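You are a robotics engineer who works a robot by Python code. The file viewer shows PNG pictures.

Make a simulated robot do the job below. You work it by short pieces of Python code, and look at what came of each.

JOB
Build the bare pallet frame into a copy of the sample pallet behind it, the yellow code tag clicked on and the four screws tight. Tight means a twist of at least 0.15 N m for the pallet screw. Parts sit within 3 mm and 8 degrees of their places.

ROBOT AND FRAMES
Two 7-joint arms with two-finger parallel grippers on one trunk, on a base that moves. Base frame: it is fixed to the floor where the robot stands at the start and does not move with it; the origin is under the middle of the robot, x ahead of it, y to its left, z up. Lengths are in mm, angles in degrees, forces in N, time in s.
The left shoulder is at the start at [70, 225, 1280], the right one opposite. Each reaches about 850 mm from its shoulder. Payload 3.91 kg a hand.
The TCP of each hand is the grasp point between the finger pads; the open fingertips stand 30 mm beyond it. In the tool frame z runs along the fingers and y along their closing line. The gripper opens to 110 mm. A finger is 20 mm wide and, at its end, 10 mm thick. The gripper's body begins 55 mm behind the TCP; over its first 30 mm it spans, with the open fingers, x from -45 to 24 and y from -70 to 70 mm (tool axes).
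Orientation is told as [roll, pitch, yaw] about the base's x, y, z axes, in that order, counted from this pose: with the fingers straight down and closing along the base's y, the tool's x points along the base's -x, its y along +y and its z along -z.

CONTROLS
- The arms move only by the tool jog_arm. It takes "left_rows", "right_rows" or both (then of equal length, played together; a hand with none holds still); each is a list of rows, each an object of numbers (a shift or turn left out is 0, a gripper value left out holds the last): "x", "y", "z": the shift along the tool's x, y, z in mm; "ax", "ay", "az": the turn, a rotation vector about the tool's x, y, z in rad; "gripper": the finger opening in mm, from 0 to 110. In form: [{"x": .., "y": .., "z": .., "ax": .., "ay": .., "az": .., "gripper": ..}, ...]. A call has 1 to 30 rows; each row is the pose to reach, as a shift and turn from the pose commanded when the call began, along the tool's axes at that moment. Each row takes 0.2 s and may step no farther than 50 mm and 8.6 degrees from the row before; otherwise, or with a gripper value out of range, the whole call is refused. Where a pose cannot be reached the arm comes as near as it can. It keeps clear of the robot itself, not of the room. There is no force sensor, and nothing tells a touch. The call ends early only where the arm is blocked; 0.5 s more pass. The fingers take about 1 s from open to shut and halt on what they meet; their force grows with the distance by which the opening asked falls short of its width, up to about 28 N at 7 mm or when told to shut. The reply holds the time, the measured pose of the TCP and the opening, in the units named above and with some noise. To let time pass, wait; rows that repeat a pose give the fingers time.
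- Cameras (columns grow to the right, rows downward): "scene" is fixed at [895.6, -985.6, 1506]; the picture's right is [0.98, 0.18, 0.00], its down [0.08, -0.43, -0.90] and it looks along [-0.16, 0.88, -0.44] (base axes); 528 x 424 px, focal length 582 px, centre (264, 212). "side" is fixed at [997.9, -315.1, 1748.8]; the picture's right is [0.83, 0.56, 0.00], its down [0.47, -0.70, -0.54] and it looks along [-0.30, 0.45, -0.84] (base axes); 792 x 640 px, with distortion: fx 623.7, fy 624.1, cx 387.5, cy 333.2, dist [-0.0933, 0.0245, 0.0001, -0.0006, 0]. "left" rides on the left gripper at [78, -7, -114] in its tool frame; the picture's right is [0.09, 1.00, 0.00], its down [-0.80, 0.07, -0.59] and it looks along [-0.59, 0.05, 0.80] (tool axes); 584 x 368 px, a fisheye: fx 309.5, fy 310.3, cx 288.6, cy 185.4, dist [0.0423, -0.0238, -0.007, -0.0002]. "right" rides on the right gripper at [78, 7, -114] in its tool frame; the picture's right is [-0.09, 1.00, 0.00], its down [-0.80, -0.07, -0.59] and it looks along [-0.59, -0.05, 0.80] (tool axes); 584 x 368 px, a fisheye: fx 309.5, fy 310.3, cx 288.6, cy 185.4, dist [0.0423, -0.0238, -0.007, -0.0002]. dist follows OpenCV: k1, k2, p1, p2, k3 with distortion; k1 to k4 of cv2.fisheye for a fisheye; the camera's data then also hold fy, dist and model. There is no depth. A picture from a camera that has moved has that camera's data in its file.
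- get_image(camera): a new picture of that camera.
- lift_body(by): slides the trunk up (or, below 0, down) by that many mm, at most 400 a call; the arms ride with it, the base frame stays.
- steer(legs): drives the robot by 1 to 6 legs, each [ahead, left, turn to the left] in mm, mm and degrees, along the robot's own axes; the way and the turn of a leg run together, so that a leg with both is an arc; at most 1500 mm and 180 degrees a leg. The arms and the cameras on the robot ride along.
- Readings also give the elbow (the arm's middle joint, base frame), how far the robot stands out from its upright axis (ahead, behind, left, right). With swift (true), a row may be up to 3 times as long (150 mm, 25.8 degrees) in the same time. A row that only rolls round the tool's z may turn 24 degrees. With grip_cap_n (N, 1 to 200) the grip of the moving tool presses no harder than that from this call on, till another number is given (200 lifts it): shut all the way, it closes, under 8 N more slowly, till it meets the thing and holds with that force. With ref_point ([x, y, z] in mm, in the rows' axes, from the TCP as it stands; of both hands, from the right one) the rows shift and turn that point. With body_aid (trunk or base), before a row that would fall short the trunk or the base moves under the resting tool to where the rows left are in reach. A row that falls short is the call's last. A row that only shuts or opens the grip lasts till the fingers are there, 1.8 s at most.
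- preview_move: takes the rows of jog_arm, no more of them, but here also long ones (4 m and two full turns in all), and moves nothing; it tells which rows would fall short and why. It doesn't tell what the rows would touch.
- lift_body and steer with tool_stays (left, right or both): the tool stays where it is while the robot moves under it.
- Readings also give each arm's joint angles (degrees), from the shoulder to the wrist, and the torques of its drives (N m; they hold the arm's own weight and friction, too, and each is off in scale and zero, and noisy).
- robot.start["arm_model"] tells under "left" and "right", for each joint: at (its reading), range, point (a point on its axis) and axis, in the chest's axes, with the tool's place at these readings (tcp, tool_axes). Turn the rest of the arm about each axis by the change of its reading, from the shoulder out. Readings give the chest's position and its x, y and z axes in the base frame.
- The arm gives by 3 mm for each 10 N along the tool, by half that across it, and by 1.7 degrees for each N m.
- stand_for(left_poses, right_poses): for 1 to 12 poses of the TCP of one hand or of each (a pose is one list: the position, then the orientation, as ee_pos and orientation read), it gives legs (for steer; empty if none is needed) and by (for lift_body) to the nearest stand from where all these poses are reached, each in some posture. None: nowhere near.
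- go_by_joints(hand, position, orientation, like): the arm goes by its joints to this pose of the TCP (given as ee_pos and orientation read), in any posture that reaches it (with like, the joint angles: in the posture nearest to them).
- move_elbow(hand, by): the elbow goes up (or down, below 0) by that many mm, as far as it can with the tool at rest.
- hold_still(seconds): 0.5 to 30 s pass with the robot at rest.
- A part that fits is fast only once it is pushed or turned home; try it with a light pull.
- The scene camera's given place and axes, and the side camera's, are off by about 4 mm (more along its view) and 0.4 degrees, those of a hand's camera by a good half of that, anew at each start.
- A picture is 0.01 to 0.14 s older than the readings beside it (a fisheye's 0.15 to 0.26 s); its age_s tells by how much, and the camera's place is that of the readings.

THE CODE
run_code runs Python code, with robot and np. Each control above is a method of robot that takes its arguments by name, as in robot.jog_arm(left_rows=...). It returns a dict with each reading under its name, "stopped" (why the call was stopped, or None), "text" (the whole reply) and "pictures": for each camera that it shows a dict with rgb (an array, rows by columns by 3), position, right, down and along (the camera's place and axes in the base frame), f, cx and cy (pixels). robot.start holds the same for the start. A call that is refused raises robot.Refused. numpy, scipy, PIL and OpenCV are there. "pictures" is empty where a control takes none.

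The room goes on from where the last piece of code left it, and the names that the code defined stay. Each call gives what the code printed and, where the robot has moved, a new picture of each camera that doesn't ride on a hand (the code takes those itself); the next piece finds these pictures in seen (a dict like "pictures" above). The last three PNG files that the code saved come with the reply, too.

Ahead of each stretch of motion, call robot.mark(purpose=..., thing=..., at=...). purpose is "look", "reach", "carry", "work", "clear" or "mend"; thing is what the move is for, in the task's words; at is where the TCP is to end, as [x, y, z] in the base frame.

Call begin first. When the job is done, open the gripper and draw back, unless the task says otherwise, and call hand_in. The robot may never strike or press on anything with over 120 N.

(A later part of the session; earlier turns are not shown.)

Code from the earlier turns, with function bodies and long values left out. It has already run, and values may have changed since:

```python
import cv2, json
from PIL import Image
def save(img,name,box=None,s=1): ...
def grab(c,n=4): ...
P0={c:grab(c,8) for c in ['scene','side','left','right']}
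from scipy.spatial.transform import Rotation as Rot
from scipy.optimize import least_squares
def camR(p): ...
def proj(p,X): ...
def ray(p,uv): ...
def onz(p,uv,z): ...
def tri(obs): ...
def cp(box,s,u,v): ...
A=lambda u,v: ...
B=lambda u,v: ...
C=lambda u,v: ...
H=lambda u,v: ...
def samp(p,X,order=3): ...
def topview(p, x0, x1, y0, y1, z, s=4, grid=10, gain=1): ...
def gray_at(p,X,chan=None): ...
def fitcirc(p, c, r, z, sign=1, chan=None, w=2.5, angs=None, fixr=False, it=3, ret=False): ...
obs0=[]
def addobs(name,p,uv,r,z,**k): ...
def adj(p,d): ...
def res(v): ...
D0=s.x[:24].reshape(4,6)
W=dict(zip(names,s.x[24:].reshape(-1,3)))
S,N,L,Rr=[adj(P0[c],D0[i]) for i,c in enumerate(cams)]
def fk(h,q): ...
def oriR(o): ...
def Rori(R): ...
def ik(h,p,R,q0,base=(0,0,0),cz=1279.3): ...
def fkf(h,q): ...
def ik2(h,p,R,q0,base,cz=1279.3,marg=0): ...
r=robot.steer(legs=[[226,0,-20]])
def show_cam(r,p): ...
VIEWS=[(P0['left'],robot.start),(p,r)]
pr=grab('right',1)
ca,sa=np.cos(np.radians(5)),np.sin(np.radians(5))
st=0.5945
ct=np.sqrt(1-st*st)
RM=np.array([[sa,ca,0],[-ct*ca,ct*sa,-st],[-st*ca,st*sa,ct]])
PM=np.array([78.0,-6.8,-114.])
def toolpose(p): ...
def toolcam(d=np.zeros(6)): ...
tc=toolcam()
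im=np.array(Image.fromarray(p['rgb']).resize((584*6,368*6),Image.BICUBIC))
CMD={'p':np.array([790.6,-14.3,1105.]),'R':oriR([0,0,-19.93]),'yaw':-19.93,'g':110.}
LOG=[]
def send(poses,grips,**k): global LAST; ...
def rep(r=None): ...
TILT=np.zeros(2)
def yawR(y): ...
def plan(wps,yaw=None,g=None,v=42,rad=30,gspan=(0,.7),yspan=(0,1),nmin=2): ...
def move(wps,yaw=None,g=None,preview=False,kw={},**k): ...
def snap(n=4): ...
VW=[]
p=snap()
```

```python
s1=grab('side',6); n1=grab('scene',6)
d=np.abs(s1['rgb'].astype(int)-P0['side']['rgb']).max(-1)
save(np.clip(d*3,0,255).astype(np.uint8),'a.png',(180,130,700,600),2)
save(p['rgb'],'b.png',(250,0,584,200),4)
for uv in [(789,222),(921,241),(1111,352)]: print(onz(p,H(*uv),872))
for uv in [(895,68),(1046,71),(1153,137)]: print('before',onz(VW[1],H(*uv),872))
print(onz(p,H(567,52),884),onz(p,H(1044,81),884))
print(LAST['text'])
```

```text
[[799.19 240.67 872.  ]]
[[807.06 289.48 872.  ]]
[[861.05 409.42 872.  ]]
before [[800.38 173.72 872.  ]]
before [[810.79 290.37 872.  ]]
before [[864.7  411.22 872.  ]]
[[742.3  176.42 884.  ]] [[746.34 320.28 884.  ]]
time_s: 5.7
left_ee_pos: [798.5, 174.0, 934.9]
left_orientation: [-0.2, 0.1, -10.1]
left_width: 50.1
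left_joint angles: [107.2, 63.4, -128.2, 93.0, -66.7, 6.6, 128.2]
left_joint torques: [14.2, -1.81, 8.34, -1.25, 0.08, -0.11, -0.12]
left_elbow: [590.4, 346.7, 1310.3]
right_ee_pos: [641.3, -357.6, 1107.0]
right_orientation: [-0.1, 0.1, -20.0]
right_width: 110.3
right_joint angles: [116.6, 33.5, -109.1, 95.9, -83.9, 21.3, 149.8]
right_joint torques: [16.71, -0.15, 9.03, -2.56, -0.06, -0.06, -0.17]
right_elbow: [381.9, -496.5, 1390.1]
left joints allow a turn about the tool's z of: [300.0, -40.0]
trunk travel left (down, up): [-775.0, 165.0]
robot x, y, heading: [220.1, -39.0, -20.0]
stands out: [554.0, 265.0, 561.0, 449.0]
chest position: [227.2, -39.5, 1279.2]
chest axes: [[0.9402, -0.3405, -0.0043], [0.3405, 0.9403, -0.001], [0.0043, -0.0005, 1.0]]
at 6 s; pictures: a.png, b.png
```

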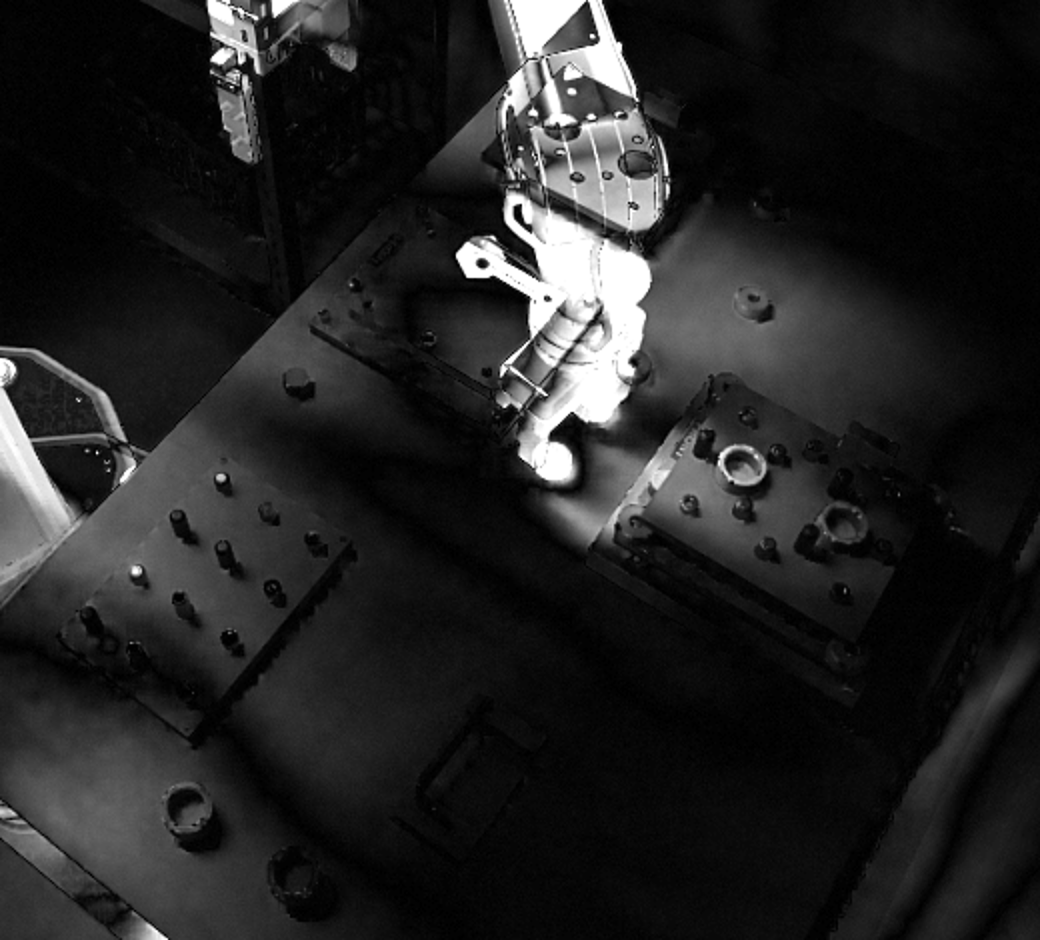

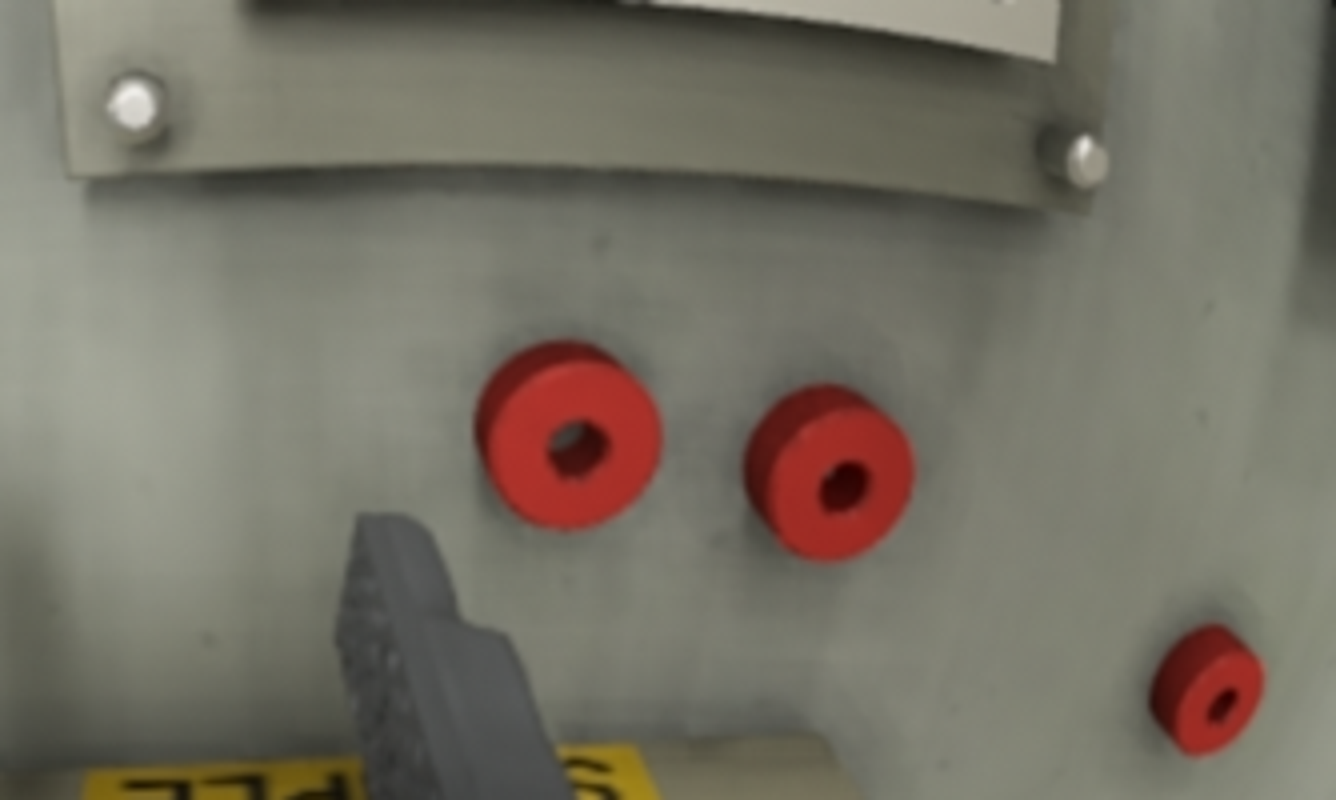

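```python
HE=D0[2].copy()
def readpose(p):
    t1,R1=toolpose(p); r=p['r']; t2=np.array(r['left_ee_pos']); R2=oriR(r['left_orientation'])
    return (t1+t2)/2, Rot.from_matrix([R1,R2]).mean().as_matrix()
def mkcam(p,t,R,he=None):
    he=HE if he is None else he
    q=dict(p); q['position']=t+R@PM; q['right'],q['down'],q['along']=RM@R.T; q=adj(q,he); q['t']=t; q['R']=R; return q
def cam(p): return mkcam(p,*(p['pose'] if 'pose' in p else readpose(p)))
OBS=[]  # name, view key, uv, sigma
for n,c,u in obs0: OBS.append((n,{'left':0}.get(c,c),u,.3 if c=='scene' else .2))
FIX={'side':S,'scene':N,'right':Rr}
def getcam(k): return FIX[k] if isinstance(k,str) else cam(VW[k])
RED=[1,-.5,-.5]
def ob(name,k,uv,r,z,sig=.2,fit=True,**kw):
    c=getcam(k); uv=np.array(uv,float)
    if fit:
        X,rr,e=fitcirc(c,onz(c,uv,z)[0],r,z,**kw); u=proj(c,X)[0]; print(name,k,X,round(rr,2),round(e,2),(u-uv).round(1))
    else: u=uv
    OBS[:]=[o for o in OBS if not(o[0]==name and o[1]==k)]; OBS.append((name,k,u,sig))
for nm,L_ in {'rol1':[('side',A(587,833)),(1,H(895,68))],'rol2':[('side',A(749,646)),(1,H(1046,71)),(2,H(921,241))],'rol3':[('side',A(985,516)),(1,H(1153,137)),(2,H(1111,352))],'rol4':[('side',A(1013,318))],'rol1b':[(2,H(789,222))]}.items():
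    for k,uv in L_: ob(nm,k,uv,4.5,872,chan=[1,-.5,-.5],w=2)
ob('rol1','scene',C(655,383),0,0,.4,False);ob('rol2','scene',C(691,293),0,0,.4,False);ob('rol3','scene',C(791,217),0,0,.4,False);ob('rol4','scene',C(741,146),0,0,.4,False)
ob('rack_br',1,H(277,51),2.5,874.4,w=1.5); ob('rack_bl',2,H(83,42),2.5,874.4,w=1.5)
for nm,L_ in {'stud_br':[('side',A(472,748)),('scene',C(556,354)),(0,cp((180,50),5,343,785)),(2,cp((250,0),4,133,105))],
 'stud_bl':[('side',A(657,514)),('scene',C(592,248)),(2,cp((250,0),4,1087,160))],
 'stud_fr':[('side',A(128,549)),('scene',C(254,329)),(0,cp((180,50),5,373,194))],
 'stud_fl':[('side',A(323,339)),('scene',C(317,225)),(0,cp((180,50),5,996,272))],
 'stud_tag':[('side',A(187,486)),('scene',C(273,296)),(0,cp((180,50),5,555,219))],
 'blk_bl':[('side',A(612,512)),(0,cp((180,50),5,810,805)),(2,cp((250,0),4,1057,63))],
 'blk_br':[('side',A(463,698)),(0,cp((180,50),5,392,770))],
 'blk_fr':[('side',A(179,537)),(0,cp((180,50),5,427,270))],
 'blk_fl':[('side',A(335,362)),(0,cp((180,50),5,937,328))],
 'base_br':[('side',A(480,790)),('scene',C(574,380)),(2,cp((250,0),4,70,176))],
 's_fr':[('side',cp((460,290),5,323,459)),('scene',C(878,308)),(1,cp((395,65),6,410,503))],
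 's_fl':[('side',cp((460,290),5,470,236)),('scene',C(885,236)),(1,cp((395,65),6,791,432))],
 's_bl':[('side',cp((460,290),5,836,437)),('scene',C(1106,252)),(1,cp((395,65),6,689,872))],
 }.items():
    for k,uv in L_: ob(nm,k,uv,0,0,.5,False)
ob('white','side',B(314,755),13,882,w=2.5); ob('white',1,H(236,137),13,882,w=2.5); ob('white','right',cp((240,90),5,124,653),13,882,.3,w=2.5)
ob('white','scene',C(413,785),0,0,.4,False)
ob('tag','side',A(72,676),0,0,.4,False);ob('tag','scene',C(251,399),0,0,.4,False);ob('tag',0,cp((180,50),5,125,222),0,0,.4,False)
PLANES=[['h_fr','h_fl','h_br','h_bl','d_r','d_l','blk_bl','blk_br','blk_fr','blk_fl'],['rack_fr','rack_fl','rack_br','rack_bl'],['p_fr','p_fl','p_f','p_dl','p_Bf','p_Bb'],['rol1','rol2','rol3','rol4','rol1b'],['stud_br','stud_bl','stud_fr','stud_fl'],['s_fr','s_fl','s_bl']]
FOBS=[]  # (tool point fn(params), uv, sigma)
# finger tip inner corners: near (x=+a) and far (x=-a), at z=zt
for w,pts in [(109.8,[(-1,1,(187.8,117.5)),(-1,-1,(190.5,147.5)),(1,1,(392.2,134.2)),(1,-1,(384.2,163.3))]),(50.1,[(-1,1,(242.2,120.0)),(1,1,(339.3,128.6)),(1,-1,(333.8,159.0))])]:
    for sy,sx,uv in pts: FOBS.append((w,sy,sx,np.array(uv)))
from scipy.sparse import lil_matrix
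def ba(verbose=True):
    global HE,S,N,Rr,D0,FG
    names=sorted({o[0] for o in OBS}); ks=sorted({o[1] for o in OBS if not isinstance(o[1],str)})
    X0=[]
    for nm in names:
        o=[(getcam(k),u) for n,k,u,sg in OBS if n==nm]
        X0.append(W[nm] if nm in W else (tri(o)[0] if len(o)>1 else onz(o[0][0],o[0][1],872)[0]))
    rp={k:readpose(VW[k]) for k in ks}; allk=['side','scene','right']+ks
    by={k:([names.index(o[0]) for o in OBS if o[1]==k],np.array([o[2] for o in OBS if o[1]==k]),np.array([o[3] for o in OBS if o[1]==k])) for k in allk}
    nv=len(ks); o0=27+6*nv
    def unpack(v):
        D=v[:24].reshape(4,6); V=v[27:o0].reshape(-1,6); X=v[o0:].reshape(-1,3)
        Q={'side':adj(P0['side'],D[0]),'scene':adj(P0['scene'],D[1]),'right':adj(P0['right'],D[3])}
        for i,k in enumerate(ks): Q[k]=mkcam(VW[k],rp[k][0]+V[i,:3],Rot.from_rotvec(np.radians(V[i,3:])).as_matrix()@rp[k][1],D[2])
        return D,V,X,Q
    def res(v):
        D,V,X,Q=unpack(v); r=[((proj(Q[k],X[by[k][0]])-by[k][1])/by[k][2][:,None]).ravel() for k in allk]
        r+=[D[0]/[3,3,5,.3,.3,.3],D[1]/[3,3,5,.3,.3,.3],D[2]/[1.8,1.8,3,.2,.2,.2],D[3]/[1.8,1.8,3,.2,.2,.2],(V/[.45,.45,.45,.05,.05,.05]).ravel()]
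        for g in PLANES:
            g=[names.index(n) for n in g if n in names]
            if g: r.append((X[g,2]-X[g,2].mean())/0.1)
        tc=toolcam(D[2]); a,zt,dw=v[24:27]
        r.append(((proj(tc,[[sx*(10+a),sy*(w+dw)/2,30+zt] for w,sy,sx,u in FOBS])-[f[3] for f in FOBS])/.5).ravel()); r.append(v[24:27]/[.7,.7,.7])
        return np.concatenate(r)
    s=least_squares(res,np.r_[D0.ravel(),0,0,0,np.zeros(6*nv),np.ravel(X0)],loss='soft_l1',f_scale=1.5,max_nfev=25)
    D,V,X,Q=unpack(s.x); D0=D; HE=D[2].copy(); FG=s.x[24:27]
    S,N,Rr=Q['side'],Q['scene'],Q['right']; FIX.update(side=S,scene=N,right=Rr)
    for k in ks: VW[k]['pose']=(Q[k]['t'],Q[k]['R'])
    W.update(dict(zip(names,X)))
    Cv=np.linalg.pinv(s.jac.T@s.jac); sd=np.sqrt(np.diag(Cv))
    print('rms',np.sqrt(np.mean(s.fun**2)).round(2),'HE',HE,'sd',sd[12:18],'finger',FG,'cam in tool',toolcam(HE)['position'])
    if verbose:
        print(D); print(V)
        for i,n in enumerate(names): print(n,X[i],sd[o0+3*i:o0+3*i+3])
        for n,k,u,sg in OBS:
            e=proj(Q[k],W[n])[0]-u
            if np.abs(e).max()>3*sg: print('  big',n,k,e)
ba()
```

```text
rol1 side [802.62 173.88 872.  ] 4.63 0.1 [-0.2  0.4]
rol1 1 [801.26 174.51 872.  ] 4.73 0.2 [-0.1  0.7]
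rol2 side [812.51 293.61 872.  ] 3.83 0.2 [-0.2  0.1]
rol2 1 [812.09 294.64 872.  ] 4.44 0.23 [1.2 0.9]
rol2 2 [809.41 293.   872.  ] 5.14 0.12 [0.8 1.5]
rol3 side [867.2  416.36 872.  ] 3.93 0.15 [0.3 0.1]
rol3 1 [866.12 417.7  872.  ] 4.5 0.17 [1.3 0.7]
rol3 2 [864.36 416.12 872.  ] 4.72 0.31 [0.3 0.6]
rol4 side [826.87 532.54 872.  ] 3.91 0.28 [ 0.4 -0.1]
rol1b 2 [801.36 241.98 872.  ] 5.09 0.13 [0.1 1.5]
rack_br 1 [ 700.44 -170.23  874.4 ] 2.49 0.05 [-0.1  0.1]
rack_bl 2 [702.66  15.08 874.4 ] 2.8 0.1 [0.1 0.2]
white side [ 740.02 -216.57  882.  ] 13.25 0.19 [-0.2  0.6]
white 1 [ 738.39 -215.49  882.  ] 12.86 0.15 [-0.2  0.9]
white right [ 737.87 -215.87  882.  ] 12.26 0.29 [-0.  -0.1]
rms 0.54 HE [ 0.28  2.09 -2.94 -0.07  0.3   0.27] sd [0.32 0.53 1.08 0.11 0.1  0.08] finger [-0.58 -0.16  0.93] cam in tool [  78.09   -6.53 -117.6 ]
[[-1.2  -1.33  1.08  0.1   0.08  0.07]
 [ 0.48  5.9   3.43  0.14  0.05 -0.19]
 [ 0.28  2.09 -2.94 -0.07  0.3   0.27]
 [ 0.53 -1.9   2.14  0.07  0.1   0.15]]
[[-0.14 -0.25  0.17 -0.    0.   -0.01]
 [-0.37 -0.08 -0.18 -0.01  0.02  0.  ]
 [ 0.88  0.31  0.19  0.   -0.01  0.01]]
base_br [753.79 165.34 872.83] [0.82 0.51 1.56]
blk_bl [731.62 310.69 887.84] [0.86 0.7  1.29]
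blk_br [729.55 190.41 887.84] [1.05 0.82 1.29]
blk_fl [583.03 313.7  887.82] [0.91 0.78 1.29]
blk_fr [581.42 193.06 887.82] [0.97 0.7  1.29]
d_l [651.02 299.55 887.81] [0.8  0.59 1.29]
d_r [657.17 203.61 887.83] [0.75 0.5  1.28]
h_bl [719.92 298.58 887.83] [0.89 0.64 1.29]
h_br [717.12 202.27 887.81] [0.8  0.52 1.28]
h_fl [595.07 300.86 887.82] [0.76 0.59 1.29]
h_fr [593.03 204.95 887.86] [0.72 0.5  1.28]
p_Bb [709.01 482.38 888.43] [0.99 1.07 1.43]
p_Bf [624.68 484.32 888.42] [0.92 0.96 1.43]
p_dl [663.88 531.44 888.43] [0.98 1.07 1.43]
p_f [591.81 485.13 888.44] [0.9  0.97 1.43]
p_fl [607.75 532.91 888.43] [0.95 1.08 1.43]
p_fr [605.42 436.84 888.43] [0.86 0.85 1.43]
rack_bl [704.05  15.77 874.03] [0.73 0.57 1.26]
rack_br [ 699.71 -170.36  874.03] [0.76 0.68 1.26]
rack_fl [582.12  18.42 874.05] [0.69 0.55 1.26]
rack_fr [ 577.64 -167.49  874.07] [0.76 0.7  1.26]
rol1 [800.53 173.58 870.03] [0.83 0.53 1.41]
rol1b [802.63 242.07 870.03] [0.86 0.53 1.42]
rol2 [810.7  293.08 870.03] [0.89 0.66 1.41]
rol3 [865.12 415.56 870.03] [1.03 1.03 1.41]
rol4 [824.93 531.4  870.03] [1.12 1.28 1.42]
s_bl [1045.58  253.85  934.61] [1.29 1.06 1.44]
s_fl [921.62 256.46 934.61] [1.1  1.03 1.44]
s_fr [919.52 160.6  934.61] [1.05 0.8  1.44]
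stud_bl [746.55 323.88 881.98] [0.89 0.9  1.39]
stud_br [743.13 175.56 881.98] [0.8  0.48 1.39]
stud_fl [568.79 326.71 881.98] [0.91 0.84 1.39]
stud_fr [565.45 179.21 881.98] [0.83 0.68 1.39]
stud_tag [567.35 221.1  883.1 ] [0.86 0.72 1.6 ]
tag [579.85 117.84 870.2 ] [0.78 0.63 1.44]
white [ 737.89 -216.36  880.34] [0.8  0.77 1.35]
at 6 s; pictures: none, as the robot has not moved
```

```python
def drawc(im,c,X,r,box,s,col=(0,255,255),step=15):
    a=np.radians(np.arange(0,360,step)); Pn=np.array(X)+np.stack([r*np.cos(a),r*np.sin(a),0*a],1)
    for u in (proj(c,Pn)-box[:2])*s: cv2.circle(im,(int(round(u[0]-.5)),int(round(u[1]-.5))),1,col,-1)
def crop(c,box,s,gain=1): return np.clip(np.array(Image.fromarray(c['rgb'][box[1]:box[3],box[0]:box[2]]).resize(((box[2]-box[0])*s,(box[3]-box[1])*s),Image.BICUBIC))*float(gain),0,255).astype(np.uint8)
def boxat(c,X,w,h=None):
    u=proj(c,X)[0]; h=h or w; H_,W_=c['rgb'].shape[:2]; x0=int(np.clip(u[0]-w/2,0,W_-w)); y0=int(np.clip(u[1]-h/2,0,H_-h)); return np.array([x0,y0,x0+w,y0+h])
c=cam(VW[2])
for nm in ('rol1b','rol2'):
    X=W[nm]; az=np.degrees(np.arctan2(*(X-c['position'])[[1,0]]))
    Xt,rt,e=fitcirc(c,X,15,870,sign=-1,chan=RED,angs=az+np.arange(-80,81,8)); print(nm,X,Xt,rt,e)
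    rr=np.mean(np.linalg.norm(fitcirc(c,X,15,870,sign=-1,chan=RED,angs=az+np.arange(-80,81,8),ret=True)[3]-X[:2],axis=1)); print('r',rr)
    for z in (856,858,860):
        E=fitcirc(c,X,15,z,sign=-1,chan=RED,angs=az+180+np.arange(-60,61,8),ret=True,fixr=True)[3]; print(z,np.mean(np.linalg.norm(E-X[:2],axis=1)))
b=boxat(c,W['rol1b'],64); im=crop(c,b,9); drawc(im,c,W['rol1b'],15,b,9); drawc(im,c,W['rol1b'],5,b,9); drawc(im,c,W['rol1b']-[0,0,12],15,b,9,(255,255,0))
b=boxat(c,W['stud_bl'],32); im2=crop(c,b,18); drawc(im2,c,W['stud_bl'],3,b,18,step=30); drawc(im2,c,W['stud_bl']-[0,0,10],4.5,b,18,(255,255,0),30)
save(np.hstack([im,im2]),'a.png')
```

```text
rol1b [802.63 242.07 870.03] [802.28 241.83 870.  ] 14.742374534680815 0.014520582111776648
r 14.458308179775994
856 14.016219153618353
858 14.66845207906265
860 15.242009171635825
rol2 [810.7  293.08 870.03] [810.47 292.61 870.  ] 14.72050018307316 0.086427702860842
r 14.381079322877977
856 13.774665440658232
858 14.765963190161303
860 15.79663667821244
at 6 s; pictures: a.png
```

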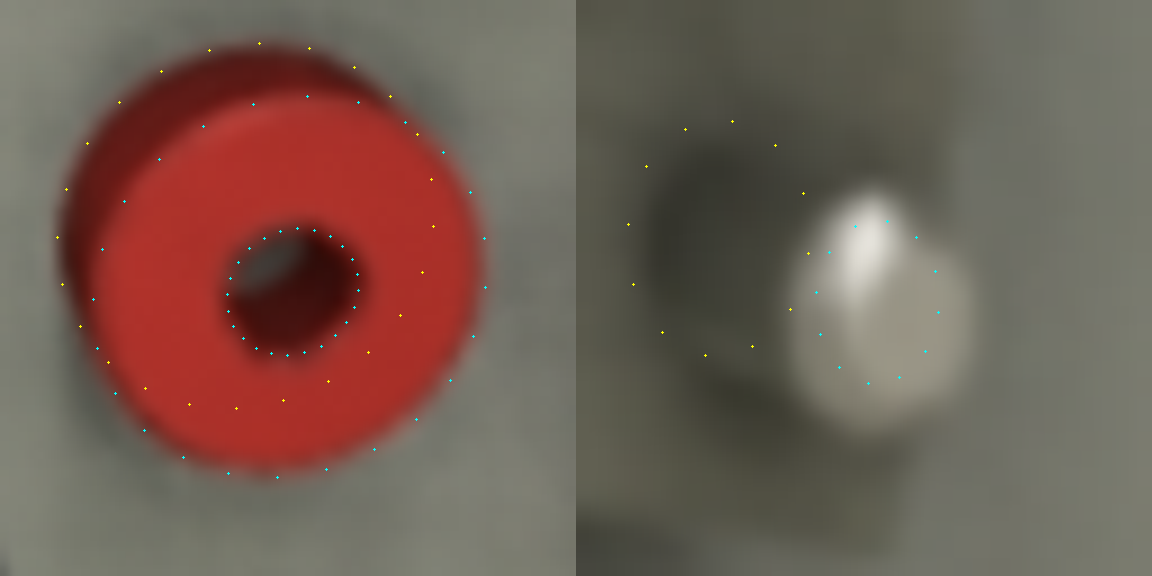

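```python
OFF=cam(VW[2])['t']-CMD['p']; print(OFF)
def grip(g,n=1,**k):
    return send([(CMD['p'],CMD['R'])]*n,[g]*n,**k)
tgt=np.array([802.4,241.9,890.7])
robot.mark(purpose='reach',thing='red roller',at=tgt.tolist())
move([tgt-OFF+[0,0,38],tgt-OFF],yaw=-3,g=41,rad=18,v=28,gspan=(0,.5)); rep()
p=snap(); c=cam(p); print(c['t'],Rori(c['R']))
X,r_,e=fitcirc(c,tgt,5,870,chan=RED,w=2); print(X,r_,e,'in tool',c['R'].T@(X-c['t']))
save(p['rgb'],'l.png',None,2)
```

```text
[-2.05 -0.2  -0.21]
t 7.4 cmd [804.45 242.1  890.91] -3 meas [801.6, 243.2, 892.0] [-0.1, 0.2, -2.9] w 41.3 
  q [96.8, 69.4, -123.2, 85.6, -63.3, 4.4, 123.5] tau [12.12, -1.36, 7.8, -1.41, 0.19, 0.08, -0.14] chest [227.2, -38.0, 1280.8]
[801.77 242.03 891.74] [-0.14  0.17 -2.91]
[803.1  242.91 870.  ] 4.899589039452482 0.1013664649428736 in tool [-1.35  1.01 21.73]
at 7 s; pictures: scene, side, l.png
```

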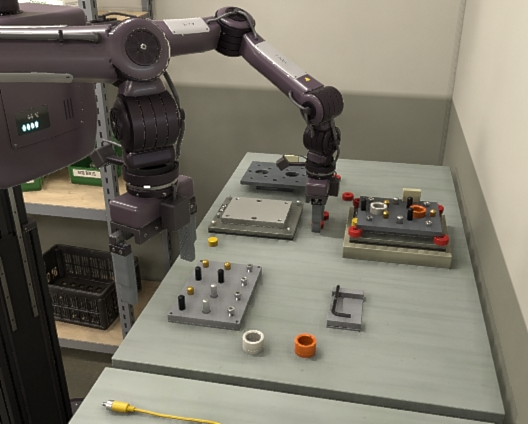

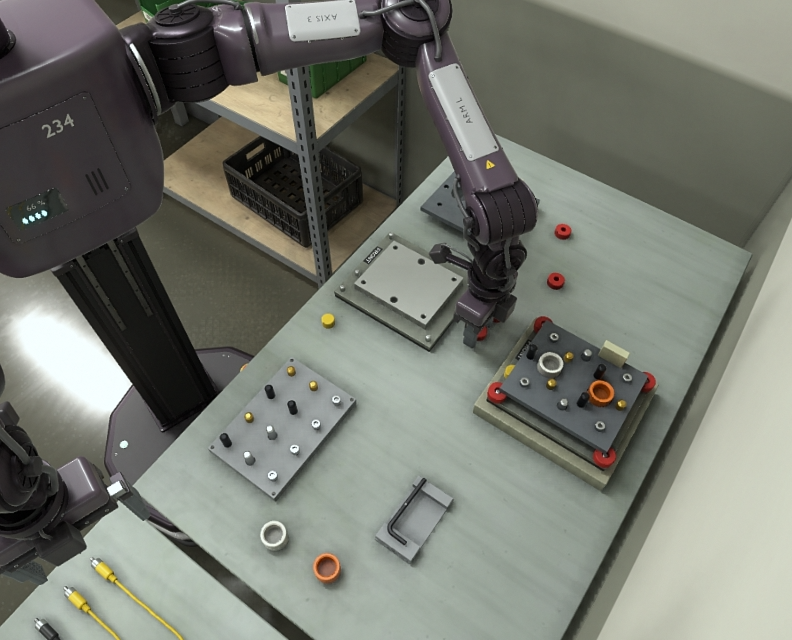

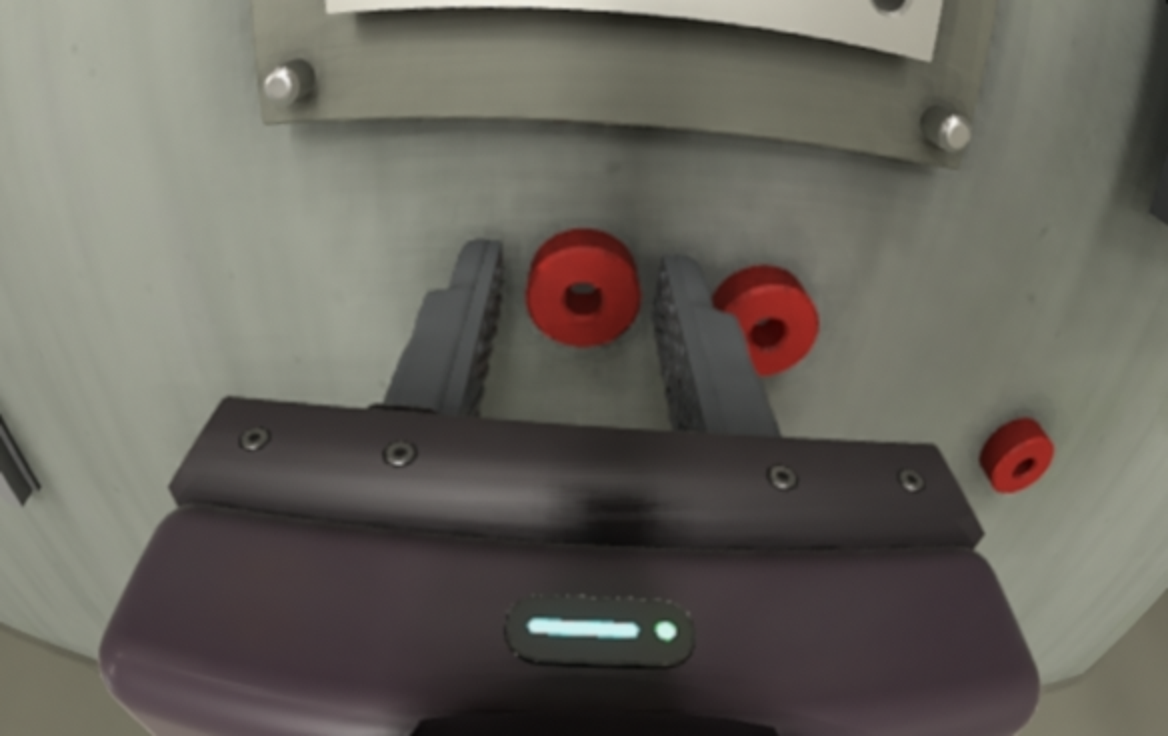

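```python
k3=len(VW)-1
ob('rol1b',k3,proj(c,X)[0],5,870,chan=RED,w=2); ob('rol2',k3,H(768,332),5,870,chan=RED,w=2); ob('rol3',k3,H(1025,466),5,870,chan=RED,w=2)
grip(20); rep()
p=snap(); c=cam(p)
X,r_,e=fitcirc(c,tgt,5,870,chan=RED,w=2); print(X,r_,e,'in tool',c['R'].T@(X-c['t']))
c3=cam(VW[k3])
ims=[]
for cc in (c3,cam(VW[2])):
    row=[]
    for nm in ('stud_br','stud_bl'):
        b=boxat(cc,W[nm],36); print(b); im=crop(cc,b,15); drawc(im,cc,W[nm],3,b,15,step=30); row.append(im)
    ims.append(np.hstack(row))
save(np.vstack(ims),'a.png'); save(p['rgb'],'b.png',(200,90,400,220),5)
```

```text
rol1b 3 [803.12 242.91 870.  ] 4.9 0.1 [0. 0.]
rol2 3 [811.21 294.37 870.  ] 5.28 0.2 [0.4 1. ]
rol3 3 [864.85 416.56 870.  ] 4.67 0.39 [-0.6  0.9]
t 8.1 cmd [804.45 242.1  890.91] -3 meas [802.0, 242.7, 891.6] [-0.2, 0.2, -2.9] w 28.9 
  q [96.7, 69.3, -123.2, 85.5, -63.3, 4.5, 123.5] tau [12.46, -0.65, 7.72, -0.78, -0.08, -0.02, -0.11] chest [227.4, -38.1, 1280.8]
[802.75 242.78 870.  ] 4.905063798035361 0.1013170470152196 in tool [-0.59  0.04 21.44]
[121  21 157  57]
[457  47 493  83]
[265   8 301  44]
[503  21 539  57]
at 8 s; pictures: scene, side, a.png, b.png
```

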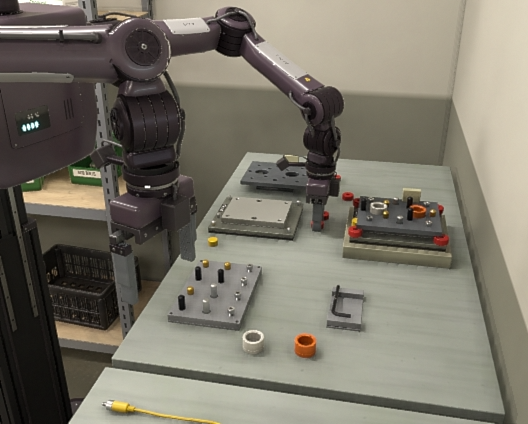

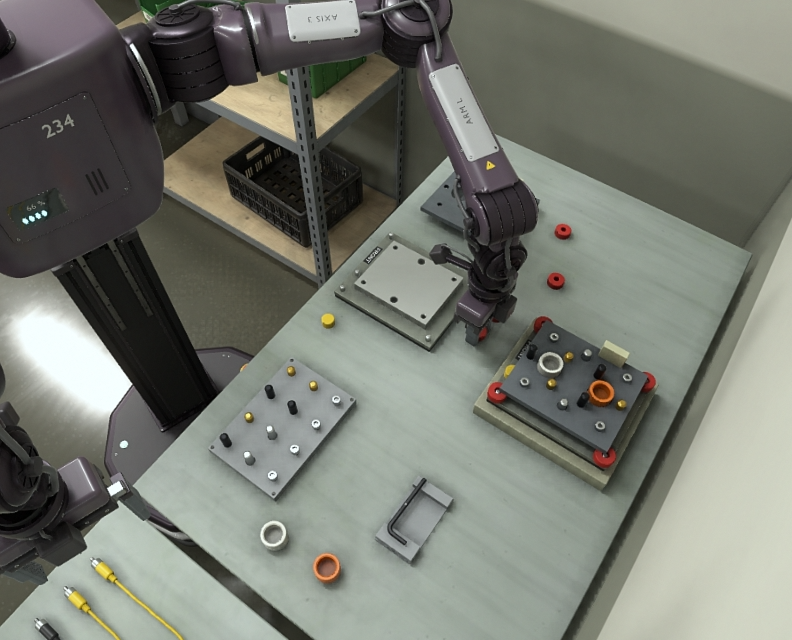

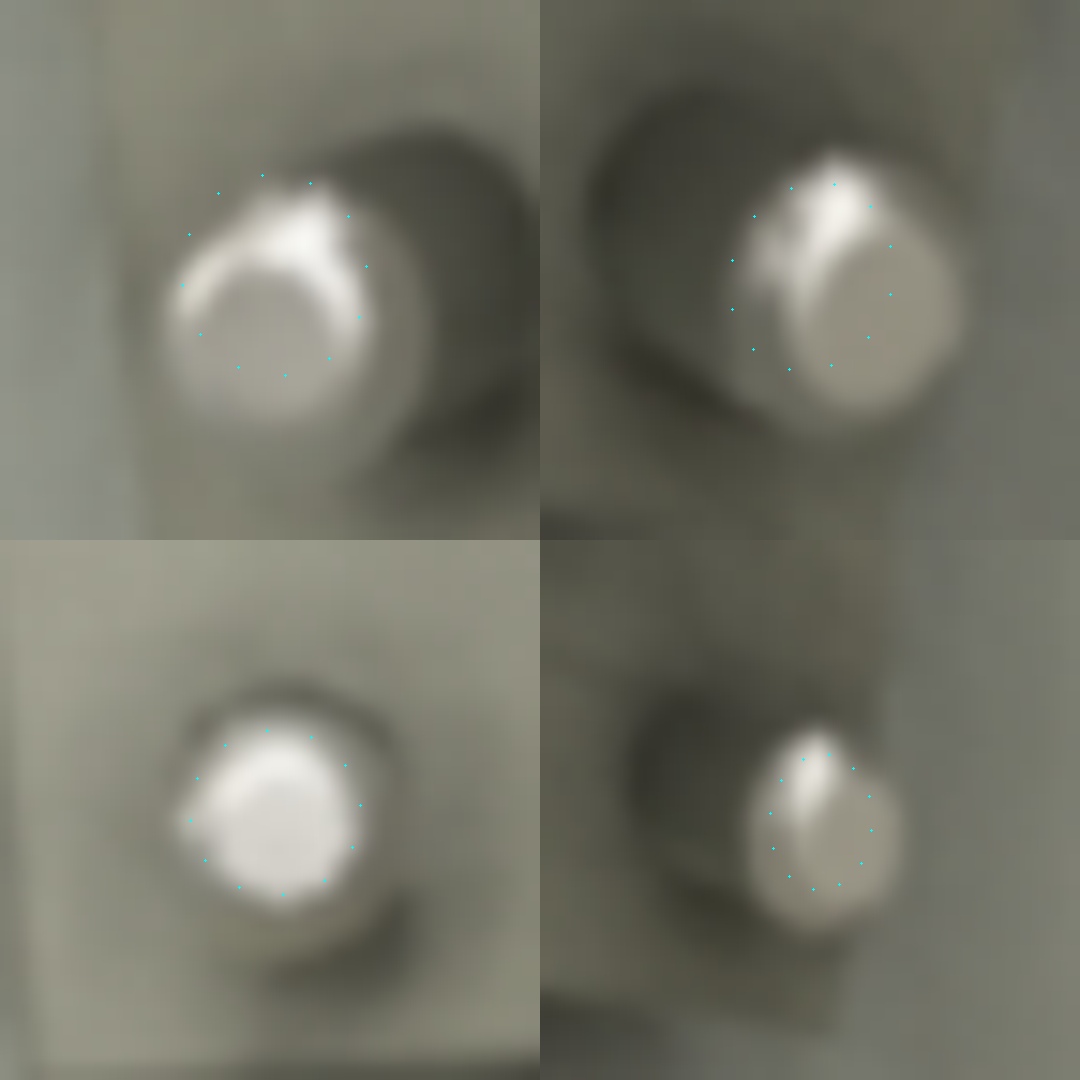

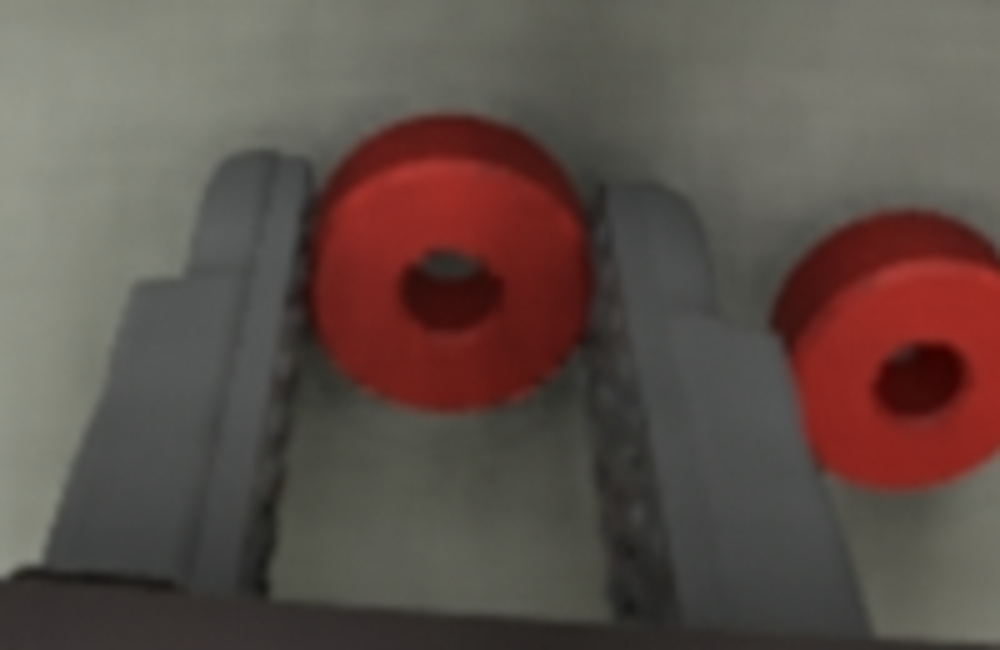

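```python
ROLT=c['R'].T@(X-c['t'])
for i,o in enumerate(OBS):
    if o[0].startswith('stud'): OBS[i]=(o[0],o[1],o[2],1.0)
ob('stud_br',k3,cp((121,21),15,262,340),0,0,.3,False); ob('stud_bl',k3,cp((457,47),15,345,322),0,0,.3,False)
ob('stud_br',2,cp((265,8),15,278,295),0,0,.3,False); ob('stud_bl',2,cp((503,21),15,310,305),0,0,.3,False)
ob('blk_bl',k3,H(932,60),0,0,.5,False); ob('blk_br',k3,H(328,14),0,0,.5,False); ob('base_br',k3,H(265,125),0,0,.5,False)
ba(False)
for n in W:
    if n[:3] in('stu','blk','bas','rol') or n[:2] in('h_','d_'): print(n,W[n])
LM={n:4.0 for n in ['h_fr','h_fl','h_br','h_bl']}; LM.update(d_r=6.2,d_l=6.2,rack_fr=2.5,rack_fl=2.5,rack_br=2.5,rack_bl=2.5,p_fr=4.2,p_fl=4.2,p_f=4.8,p_dl=6.2,p_Bf=18.2,p_Bb=18.2)
def occmask(p,held=None):
    m=np.zeros((368,584),np.uint8); tc=toolcam(HE); w=p['r']['left_width']
    cv2.fillPoly(m,[np.array([[110,195],[470,219],[495,268],[525,350],[500,368],[60,368],[47,330],[83,243]])],1)
    def hull(Pn): cv2.fillConvexPoly(m,cv2.convexHull(proj(tc,Pn).astype(np.int32)),1)
    for sg in(-1,1):
        hull([[x,sg*(w/2+y),z] for x in(-11,11) for y in(-.5,11) for z in(31,-20,-55)])
        hull([[x,sg*(w/2+y),z] for x in(-11,11) for y in(-.5,17) for z in(3,-20,-55)])
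    if held:
        r_,z0,z1=held; a=np.radians(np.arange(0,360,20)); hull([[r_*np.cos(t),r_*np.sin(t),z] for t in a for z in(z0,z1)])
    return cv2.dilate(m,np.ones((3,3),np.uint8))
def locate(p,held=None,names=None,add=True,verbose=True,maxd=260):
    k=[i for i,q in enumerate(VW) if q is p][0]; t0,Rp=readpose(p); c=mkcam(p,t0,Rp); m=occmask(p,held); got=[]
    a=np.radians(np.arange(0,360,30))
    for n in (names or LM):
        X=W[n]; r_=LM[n]
        if np.linalg.norm(X-c['position'])>maxd: continue
        u=proj(c,X+np.stack([np.cos(a),np.sin(a),0*a],1)*(r_+1.5))
        if u.min()<1 or u[:,0].max()>582 or u[:,1].max()>366 or m[u[:,1].astype(int),u[:,0].astype(int)].any(): continue
        Xf,rf,e=fitcirc(c,X,r_,X[2],w=2.2 if r_>3 else 1.8,it=4,**LMK.get(n,{}))
        good=e<.25 and abs(rf-r_)<.7 and np.linalg.norm(Xf-X)<3.5
        if verbose: print('  ',n,(Xf-X)[:2],round(rf,2),round(e,2),'' if good else 'REJ')
        if good: got.append((n,proj(c,Xf)[0]))
    def f(v):
        q=mkcam(p,t0+v[:3],Rot.from_rotvec(np.radians(v[3:])).as_matrix()@Rp)
        return np.concatenate([(proj(q,W[n])[0]-u)/.35 for n,u in got]+[v/[.5,.5,.5,.05,.05,.05]])
    s=least_squares(f,np.zeros(6),loss='soft_l1',f_scale=1.5); v=s.x
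    p['pose']=(t0+v[:3],Rot.from_rotvec(np.radians(v[3:])).as_matrix()@Rp)
    if add:
        OBS[:]=[o for o in OBS if not(o[1]==k and o[0] in LM)]
        for n,u in got: OBS.append((n,k,u,.25))
    print('view',k,'n',len(got),'tool',p['pose'][0],Rori(p['pose'][1]),'-cmd',p['pose'][0]-p['cmd']['p'],'corr',v[:3],'res',np.abs(s.fun[:-6]).max().round(1) if got else None)
    return cam(p)
LMK={}
OFF=cam(VW[k3])['t']-CMD['p']; print('OFF',OFF,ROLT)
st=W['stud_br']; tg=np.r_[st[:2]-(yawR(-3)@ROLT)[:2],st[2]+33.4+5]; print(tg)
robot.mark(purpose='carry',thing='red roller',at=[tg[0],tg[1],907])
move([CMD['p']+[0,0,42],tg-OFF+[0,0,10],tg-OFF],rad=20,v=30); rep()
p=snap(); c=locate(p,(16,20,35)); save(p['rgb'],'l.png',None,2)
```

```text
rms 0.6 HE [-0.    1.88 -3.03 -0.    0.21  0.22] sd [0.29 0.5  1.09 0.1  0.08 0.07] finger [-0.56 -0.14  0.96] cam in tool [  78.29   -6.83 -117.56]
d_l [651.27 299.99 888.1 ]
d_r [657.39 204.02 888.12]
h_bl [720.2  299.07 888.12]
h_br [717.39 202.7  888.09]
h_fl [595.28 301.27 888.11]
h_fr [593.23 205.34 888.15]
base_br [754.61 165.76 872.99]
blk_bl [731.23 311.05 888.13]
blk_br [729.68 190.77 888.13]
blk_fl [583.24 314.11 888.11]
blk_fr [581.61 193.44 888.1 ]
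rol1 [800.81 174.14 869.93]
rol1b [802.87 242.58 869.93]
rol2 [811.03 293.92 869.93]
rol3 [865.41 416.73 869.93]
rol4 [825.1  532.72 869.93]
stud_bl [747.05 325.26 883.66]
stud_br [744.16 175.84 883.68]
stud_fl [568.85 326.53 883.66]
stud_fr [565.53 179.47 883.66]
stud_tag [567.55 221.48 883.37]
OFF [-2.82 -0.4   0.52] [-0.59  0.04 21.44]
[743.57 175.84 922.08]
t 10.0 cmd [746.39 176.24 921.56] -3 meas [744.3, 174.7, 923.0] [-0.2, 0.3, -2.9] w 28.9 
  q [101.6, 71.9, -121.7, 104.5, -69.0, -1.5, 138.3] tau [11.38, -1.0, 8.48, -0.43, 0.12, 0.07, -0.16] chest [227.6, -40.4, 1279.5]
   h_br [0.04 0.1 ] 4.26 0.14 
   h_bl [-0.95 -0.56] 4.08 0.21 
   rack_bl [0.43 0.69] 2.77 0.1 
view 5 n 3 tool [744.45 175.45 923.1 ] [-0.16  0.3  -2.92] -cmd [-1.94 -0.79  1.54] corr [-0.12 -0.21  0.5 ] res 3.4
at 10 s; pictures: scene, side, l.png
```

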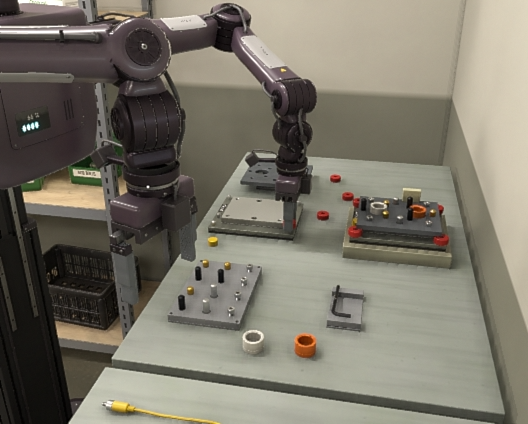

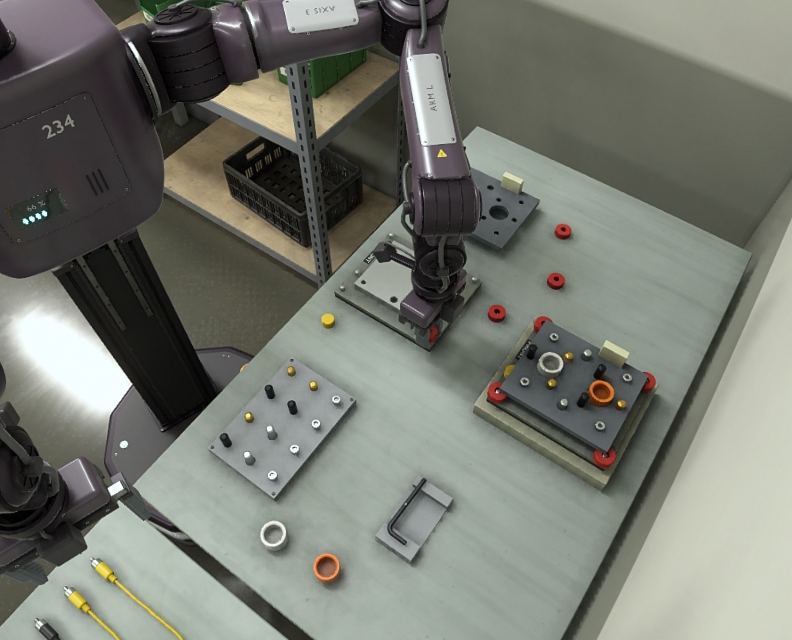

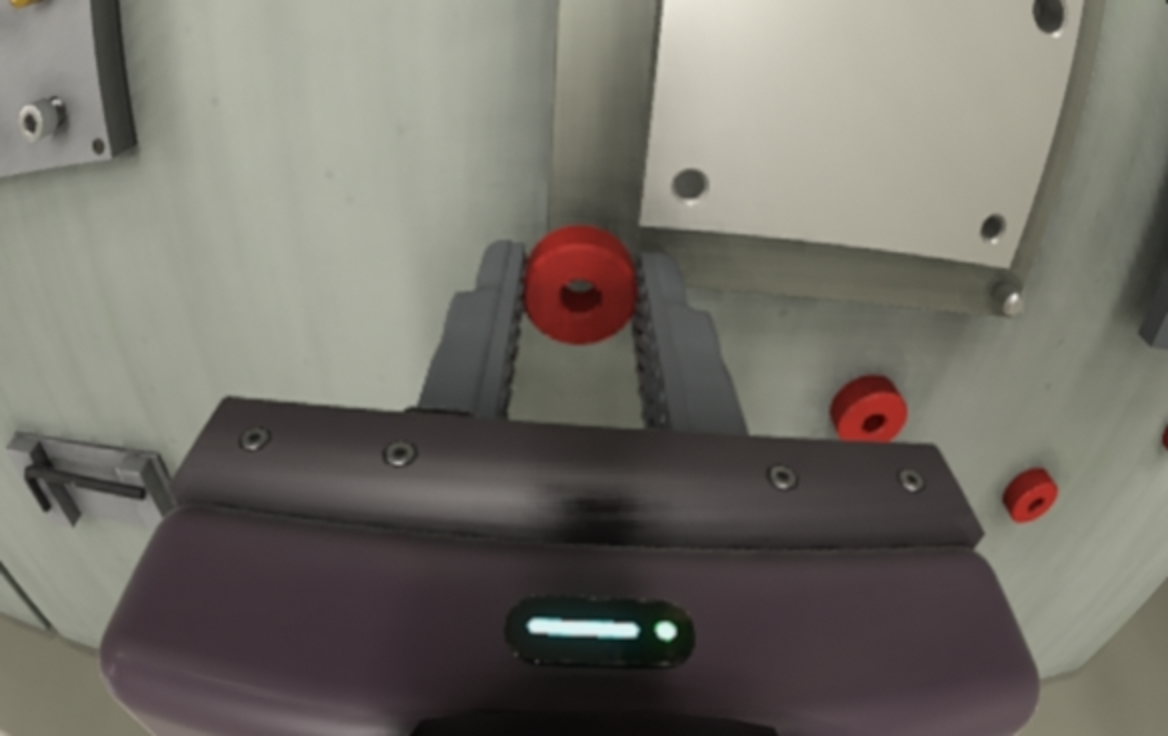

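```python
OFF=c['t']-CMD['p']; TILT[:]=[.15,-.22]
tg=np.r_[st[:2]-(yawR(-3)@ROLT)[:2],904.5]
robot.mark(purpose='work',thing='red roller',at=tg.tolist())
move([np.r_[tg[:2],920]-OFF,tg-OFF],v=6,rad=2); rep()
p=snap(); c=locate(p,(16,20,35))
X,r_,e=fitcirc(c,c['t']+c['R']@ROLT,5,(c['t']+c['R']@ROLT)[2],chan=RED,w=2); print(X,r_,e,'in tool',c['R'].T@(X-c['t']))
save(p['rgb'],'b.png',(200,70,400,220),5)
```

```text
t 11.4 cmd [745.43 176.57 902.96] -3 meas [744.0, 177.2, 907.6] [-0.1, -0.4, -2.9] w 28.9 
  q [99.3, 71.5, -122.1, 103.7, -66.2, -2.8, 137.9] tau [8.16, -1.56, 6.09, 0.54, 0.3, 0.57, -0.15] chest [226.7, -38.1, 1280.4]
   h_br [-0.05  0.97] 4.35 0.2 
   h_bl [-1.04 -0.18] 4.01 0.29 REJ
   rack_bl [0.45 1.04] 2.79 0.09 
view 6 n 2 tool [743.53 175.91 907.27] [-0.09 -0.34 -2.89] -cmd [-1.9  -0.66  4.31] corr [-0.12 -0.96  0.09] res 1.1
[744.09 175.93 885.84] 4.989714162406433 0.11384363426741118 in tool [-0.44  0.08 21.44]
at 11 s; pictures: scene, side, b.png
```

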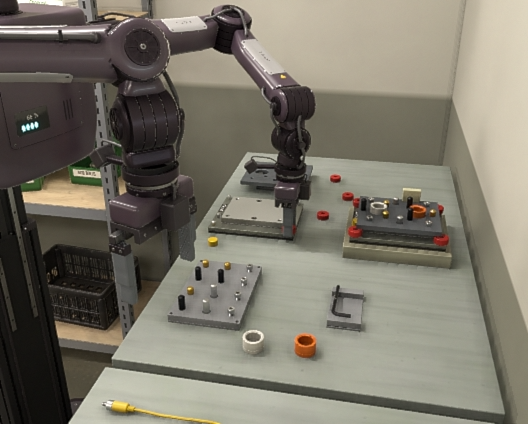

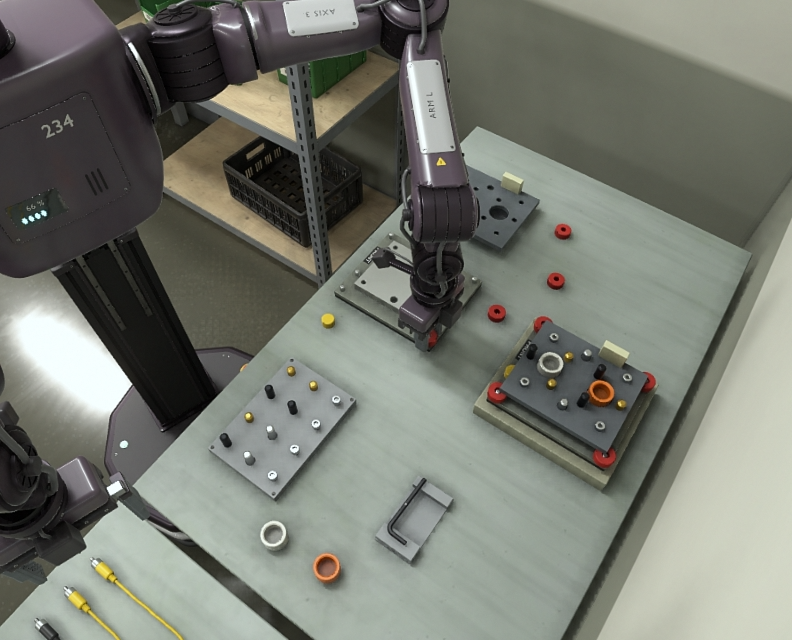

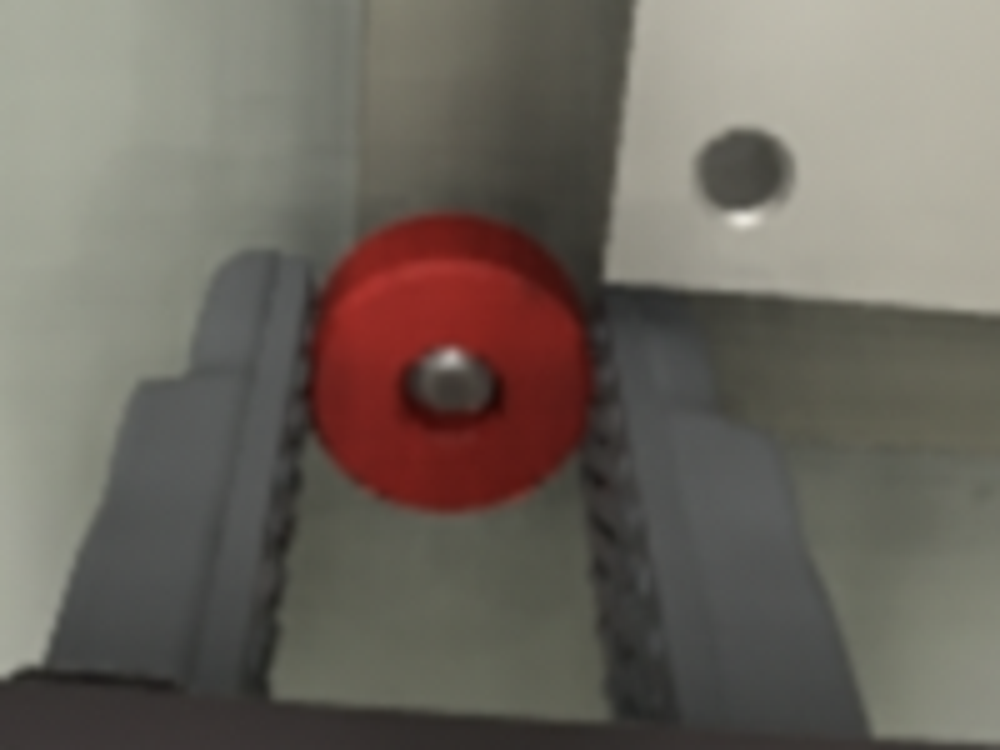

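```python
def force(r1,r0):
    q=np.array(r1['left_joint angles']); e,Re,J,_=fkf('left',q); J=J*180/np.pi; J[:3]/=1000; J[3:]/=300
    Rb=np.array(r1['chest axes']).T; dt=np.array(r1['left_joint torques'])-r0['left_joint torques']
    sg=np.array([.4,.45,.3,.3,.1,.1,.04]); A_=np.vstack([J.T/sg[:,None],np.diag([1/30]*3+[1/.4]*3)])
    w=np.linalg.lstsq(A_,np.r_[dt/sg,np.zeros(6)],rcond=None)[0]
    return Rb@w[:3],Rb@w[3:]   # what the hand exerts
print(force(LOG[-1][1],LOG[-2][1]))
OFF=np.array([-2.3,-.5,1.0])
def release(g,**k): return grip(g,**k)
robot.mark(purpose='clear',thing='red roller',at=[744,176,935])
release(38)
tgt=np.r_[W['rol2'][:2],890.7]
robot.mark(purpose='reach',thing='second red roller',at=tgt.tolist())
move([CMD['p']+[0,0,40],tgt-OFF+[0,0,48],tgt-OFF+[0,0,22]],yaw=0,g=42,rad=18,v=36,yspan=(.3,1),gspan=(.3,.7)); rep()
p=snap(); c=locate(p); k=len(VW)-1
ob('rol2',k,proj(c,W['rol2'])[0],5,870,chan=RED,w=2.5); print(W['rol2']); ob('rol3',k,proj(c,W['rol3'])[0],5,870,chan=RED,w=2.5)
save(p['rgb'],'l.png',None,2)
```

```text
(array([-1.39, -2.42, -8.87]), array([0.05, 0.03, 0.01]))
t 14.2 cmd [813.33 294.42 911.7 ] 0 meas [811.2, 294.7, 912.4] [0.0, 0.0, 0.0] w 41.6 
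  q [100.5, 73.7, -123.5, 81.1, -67.1, 6.3, 117.7] tau [12.51, -1.23, 8.2, -1.01, 0.07, -0.17, -0.08] chest [228.2, -38.7, 1279.1]
view 7 n 0 tool [811.72 294.53 912.71] [-0.02  0.06  0.02] -cmd [-1.6   0.11  1.01] corr [0. 0. 0.] res None
rol2 7 [811.5  292.86 870.  ] 4.81 0.11 [-1.9  0.6]
[811.03 293.92 869.93]
rol3 7 [866.14 415.61 870.  ] 4.84 0.37 [-1.6  0.7]
at 14 s; pictures: scene, side, l.png
```

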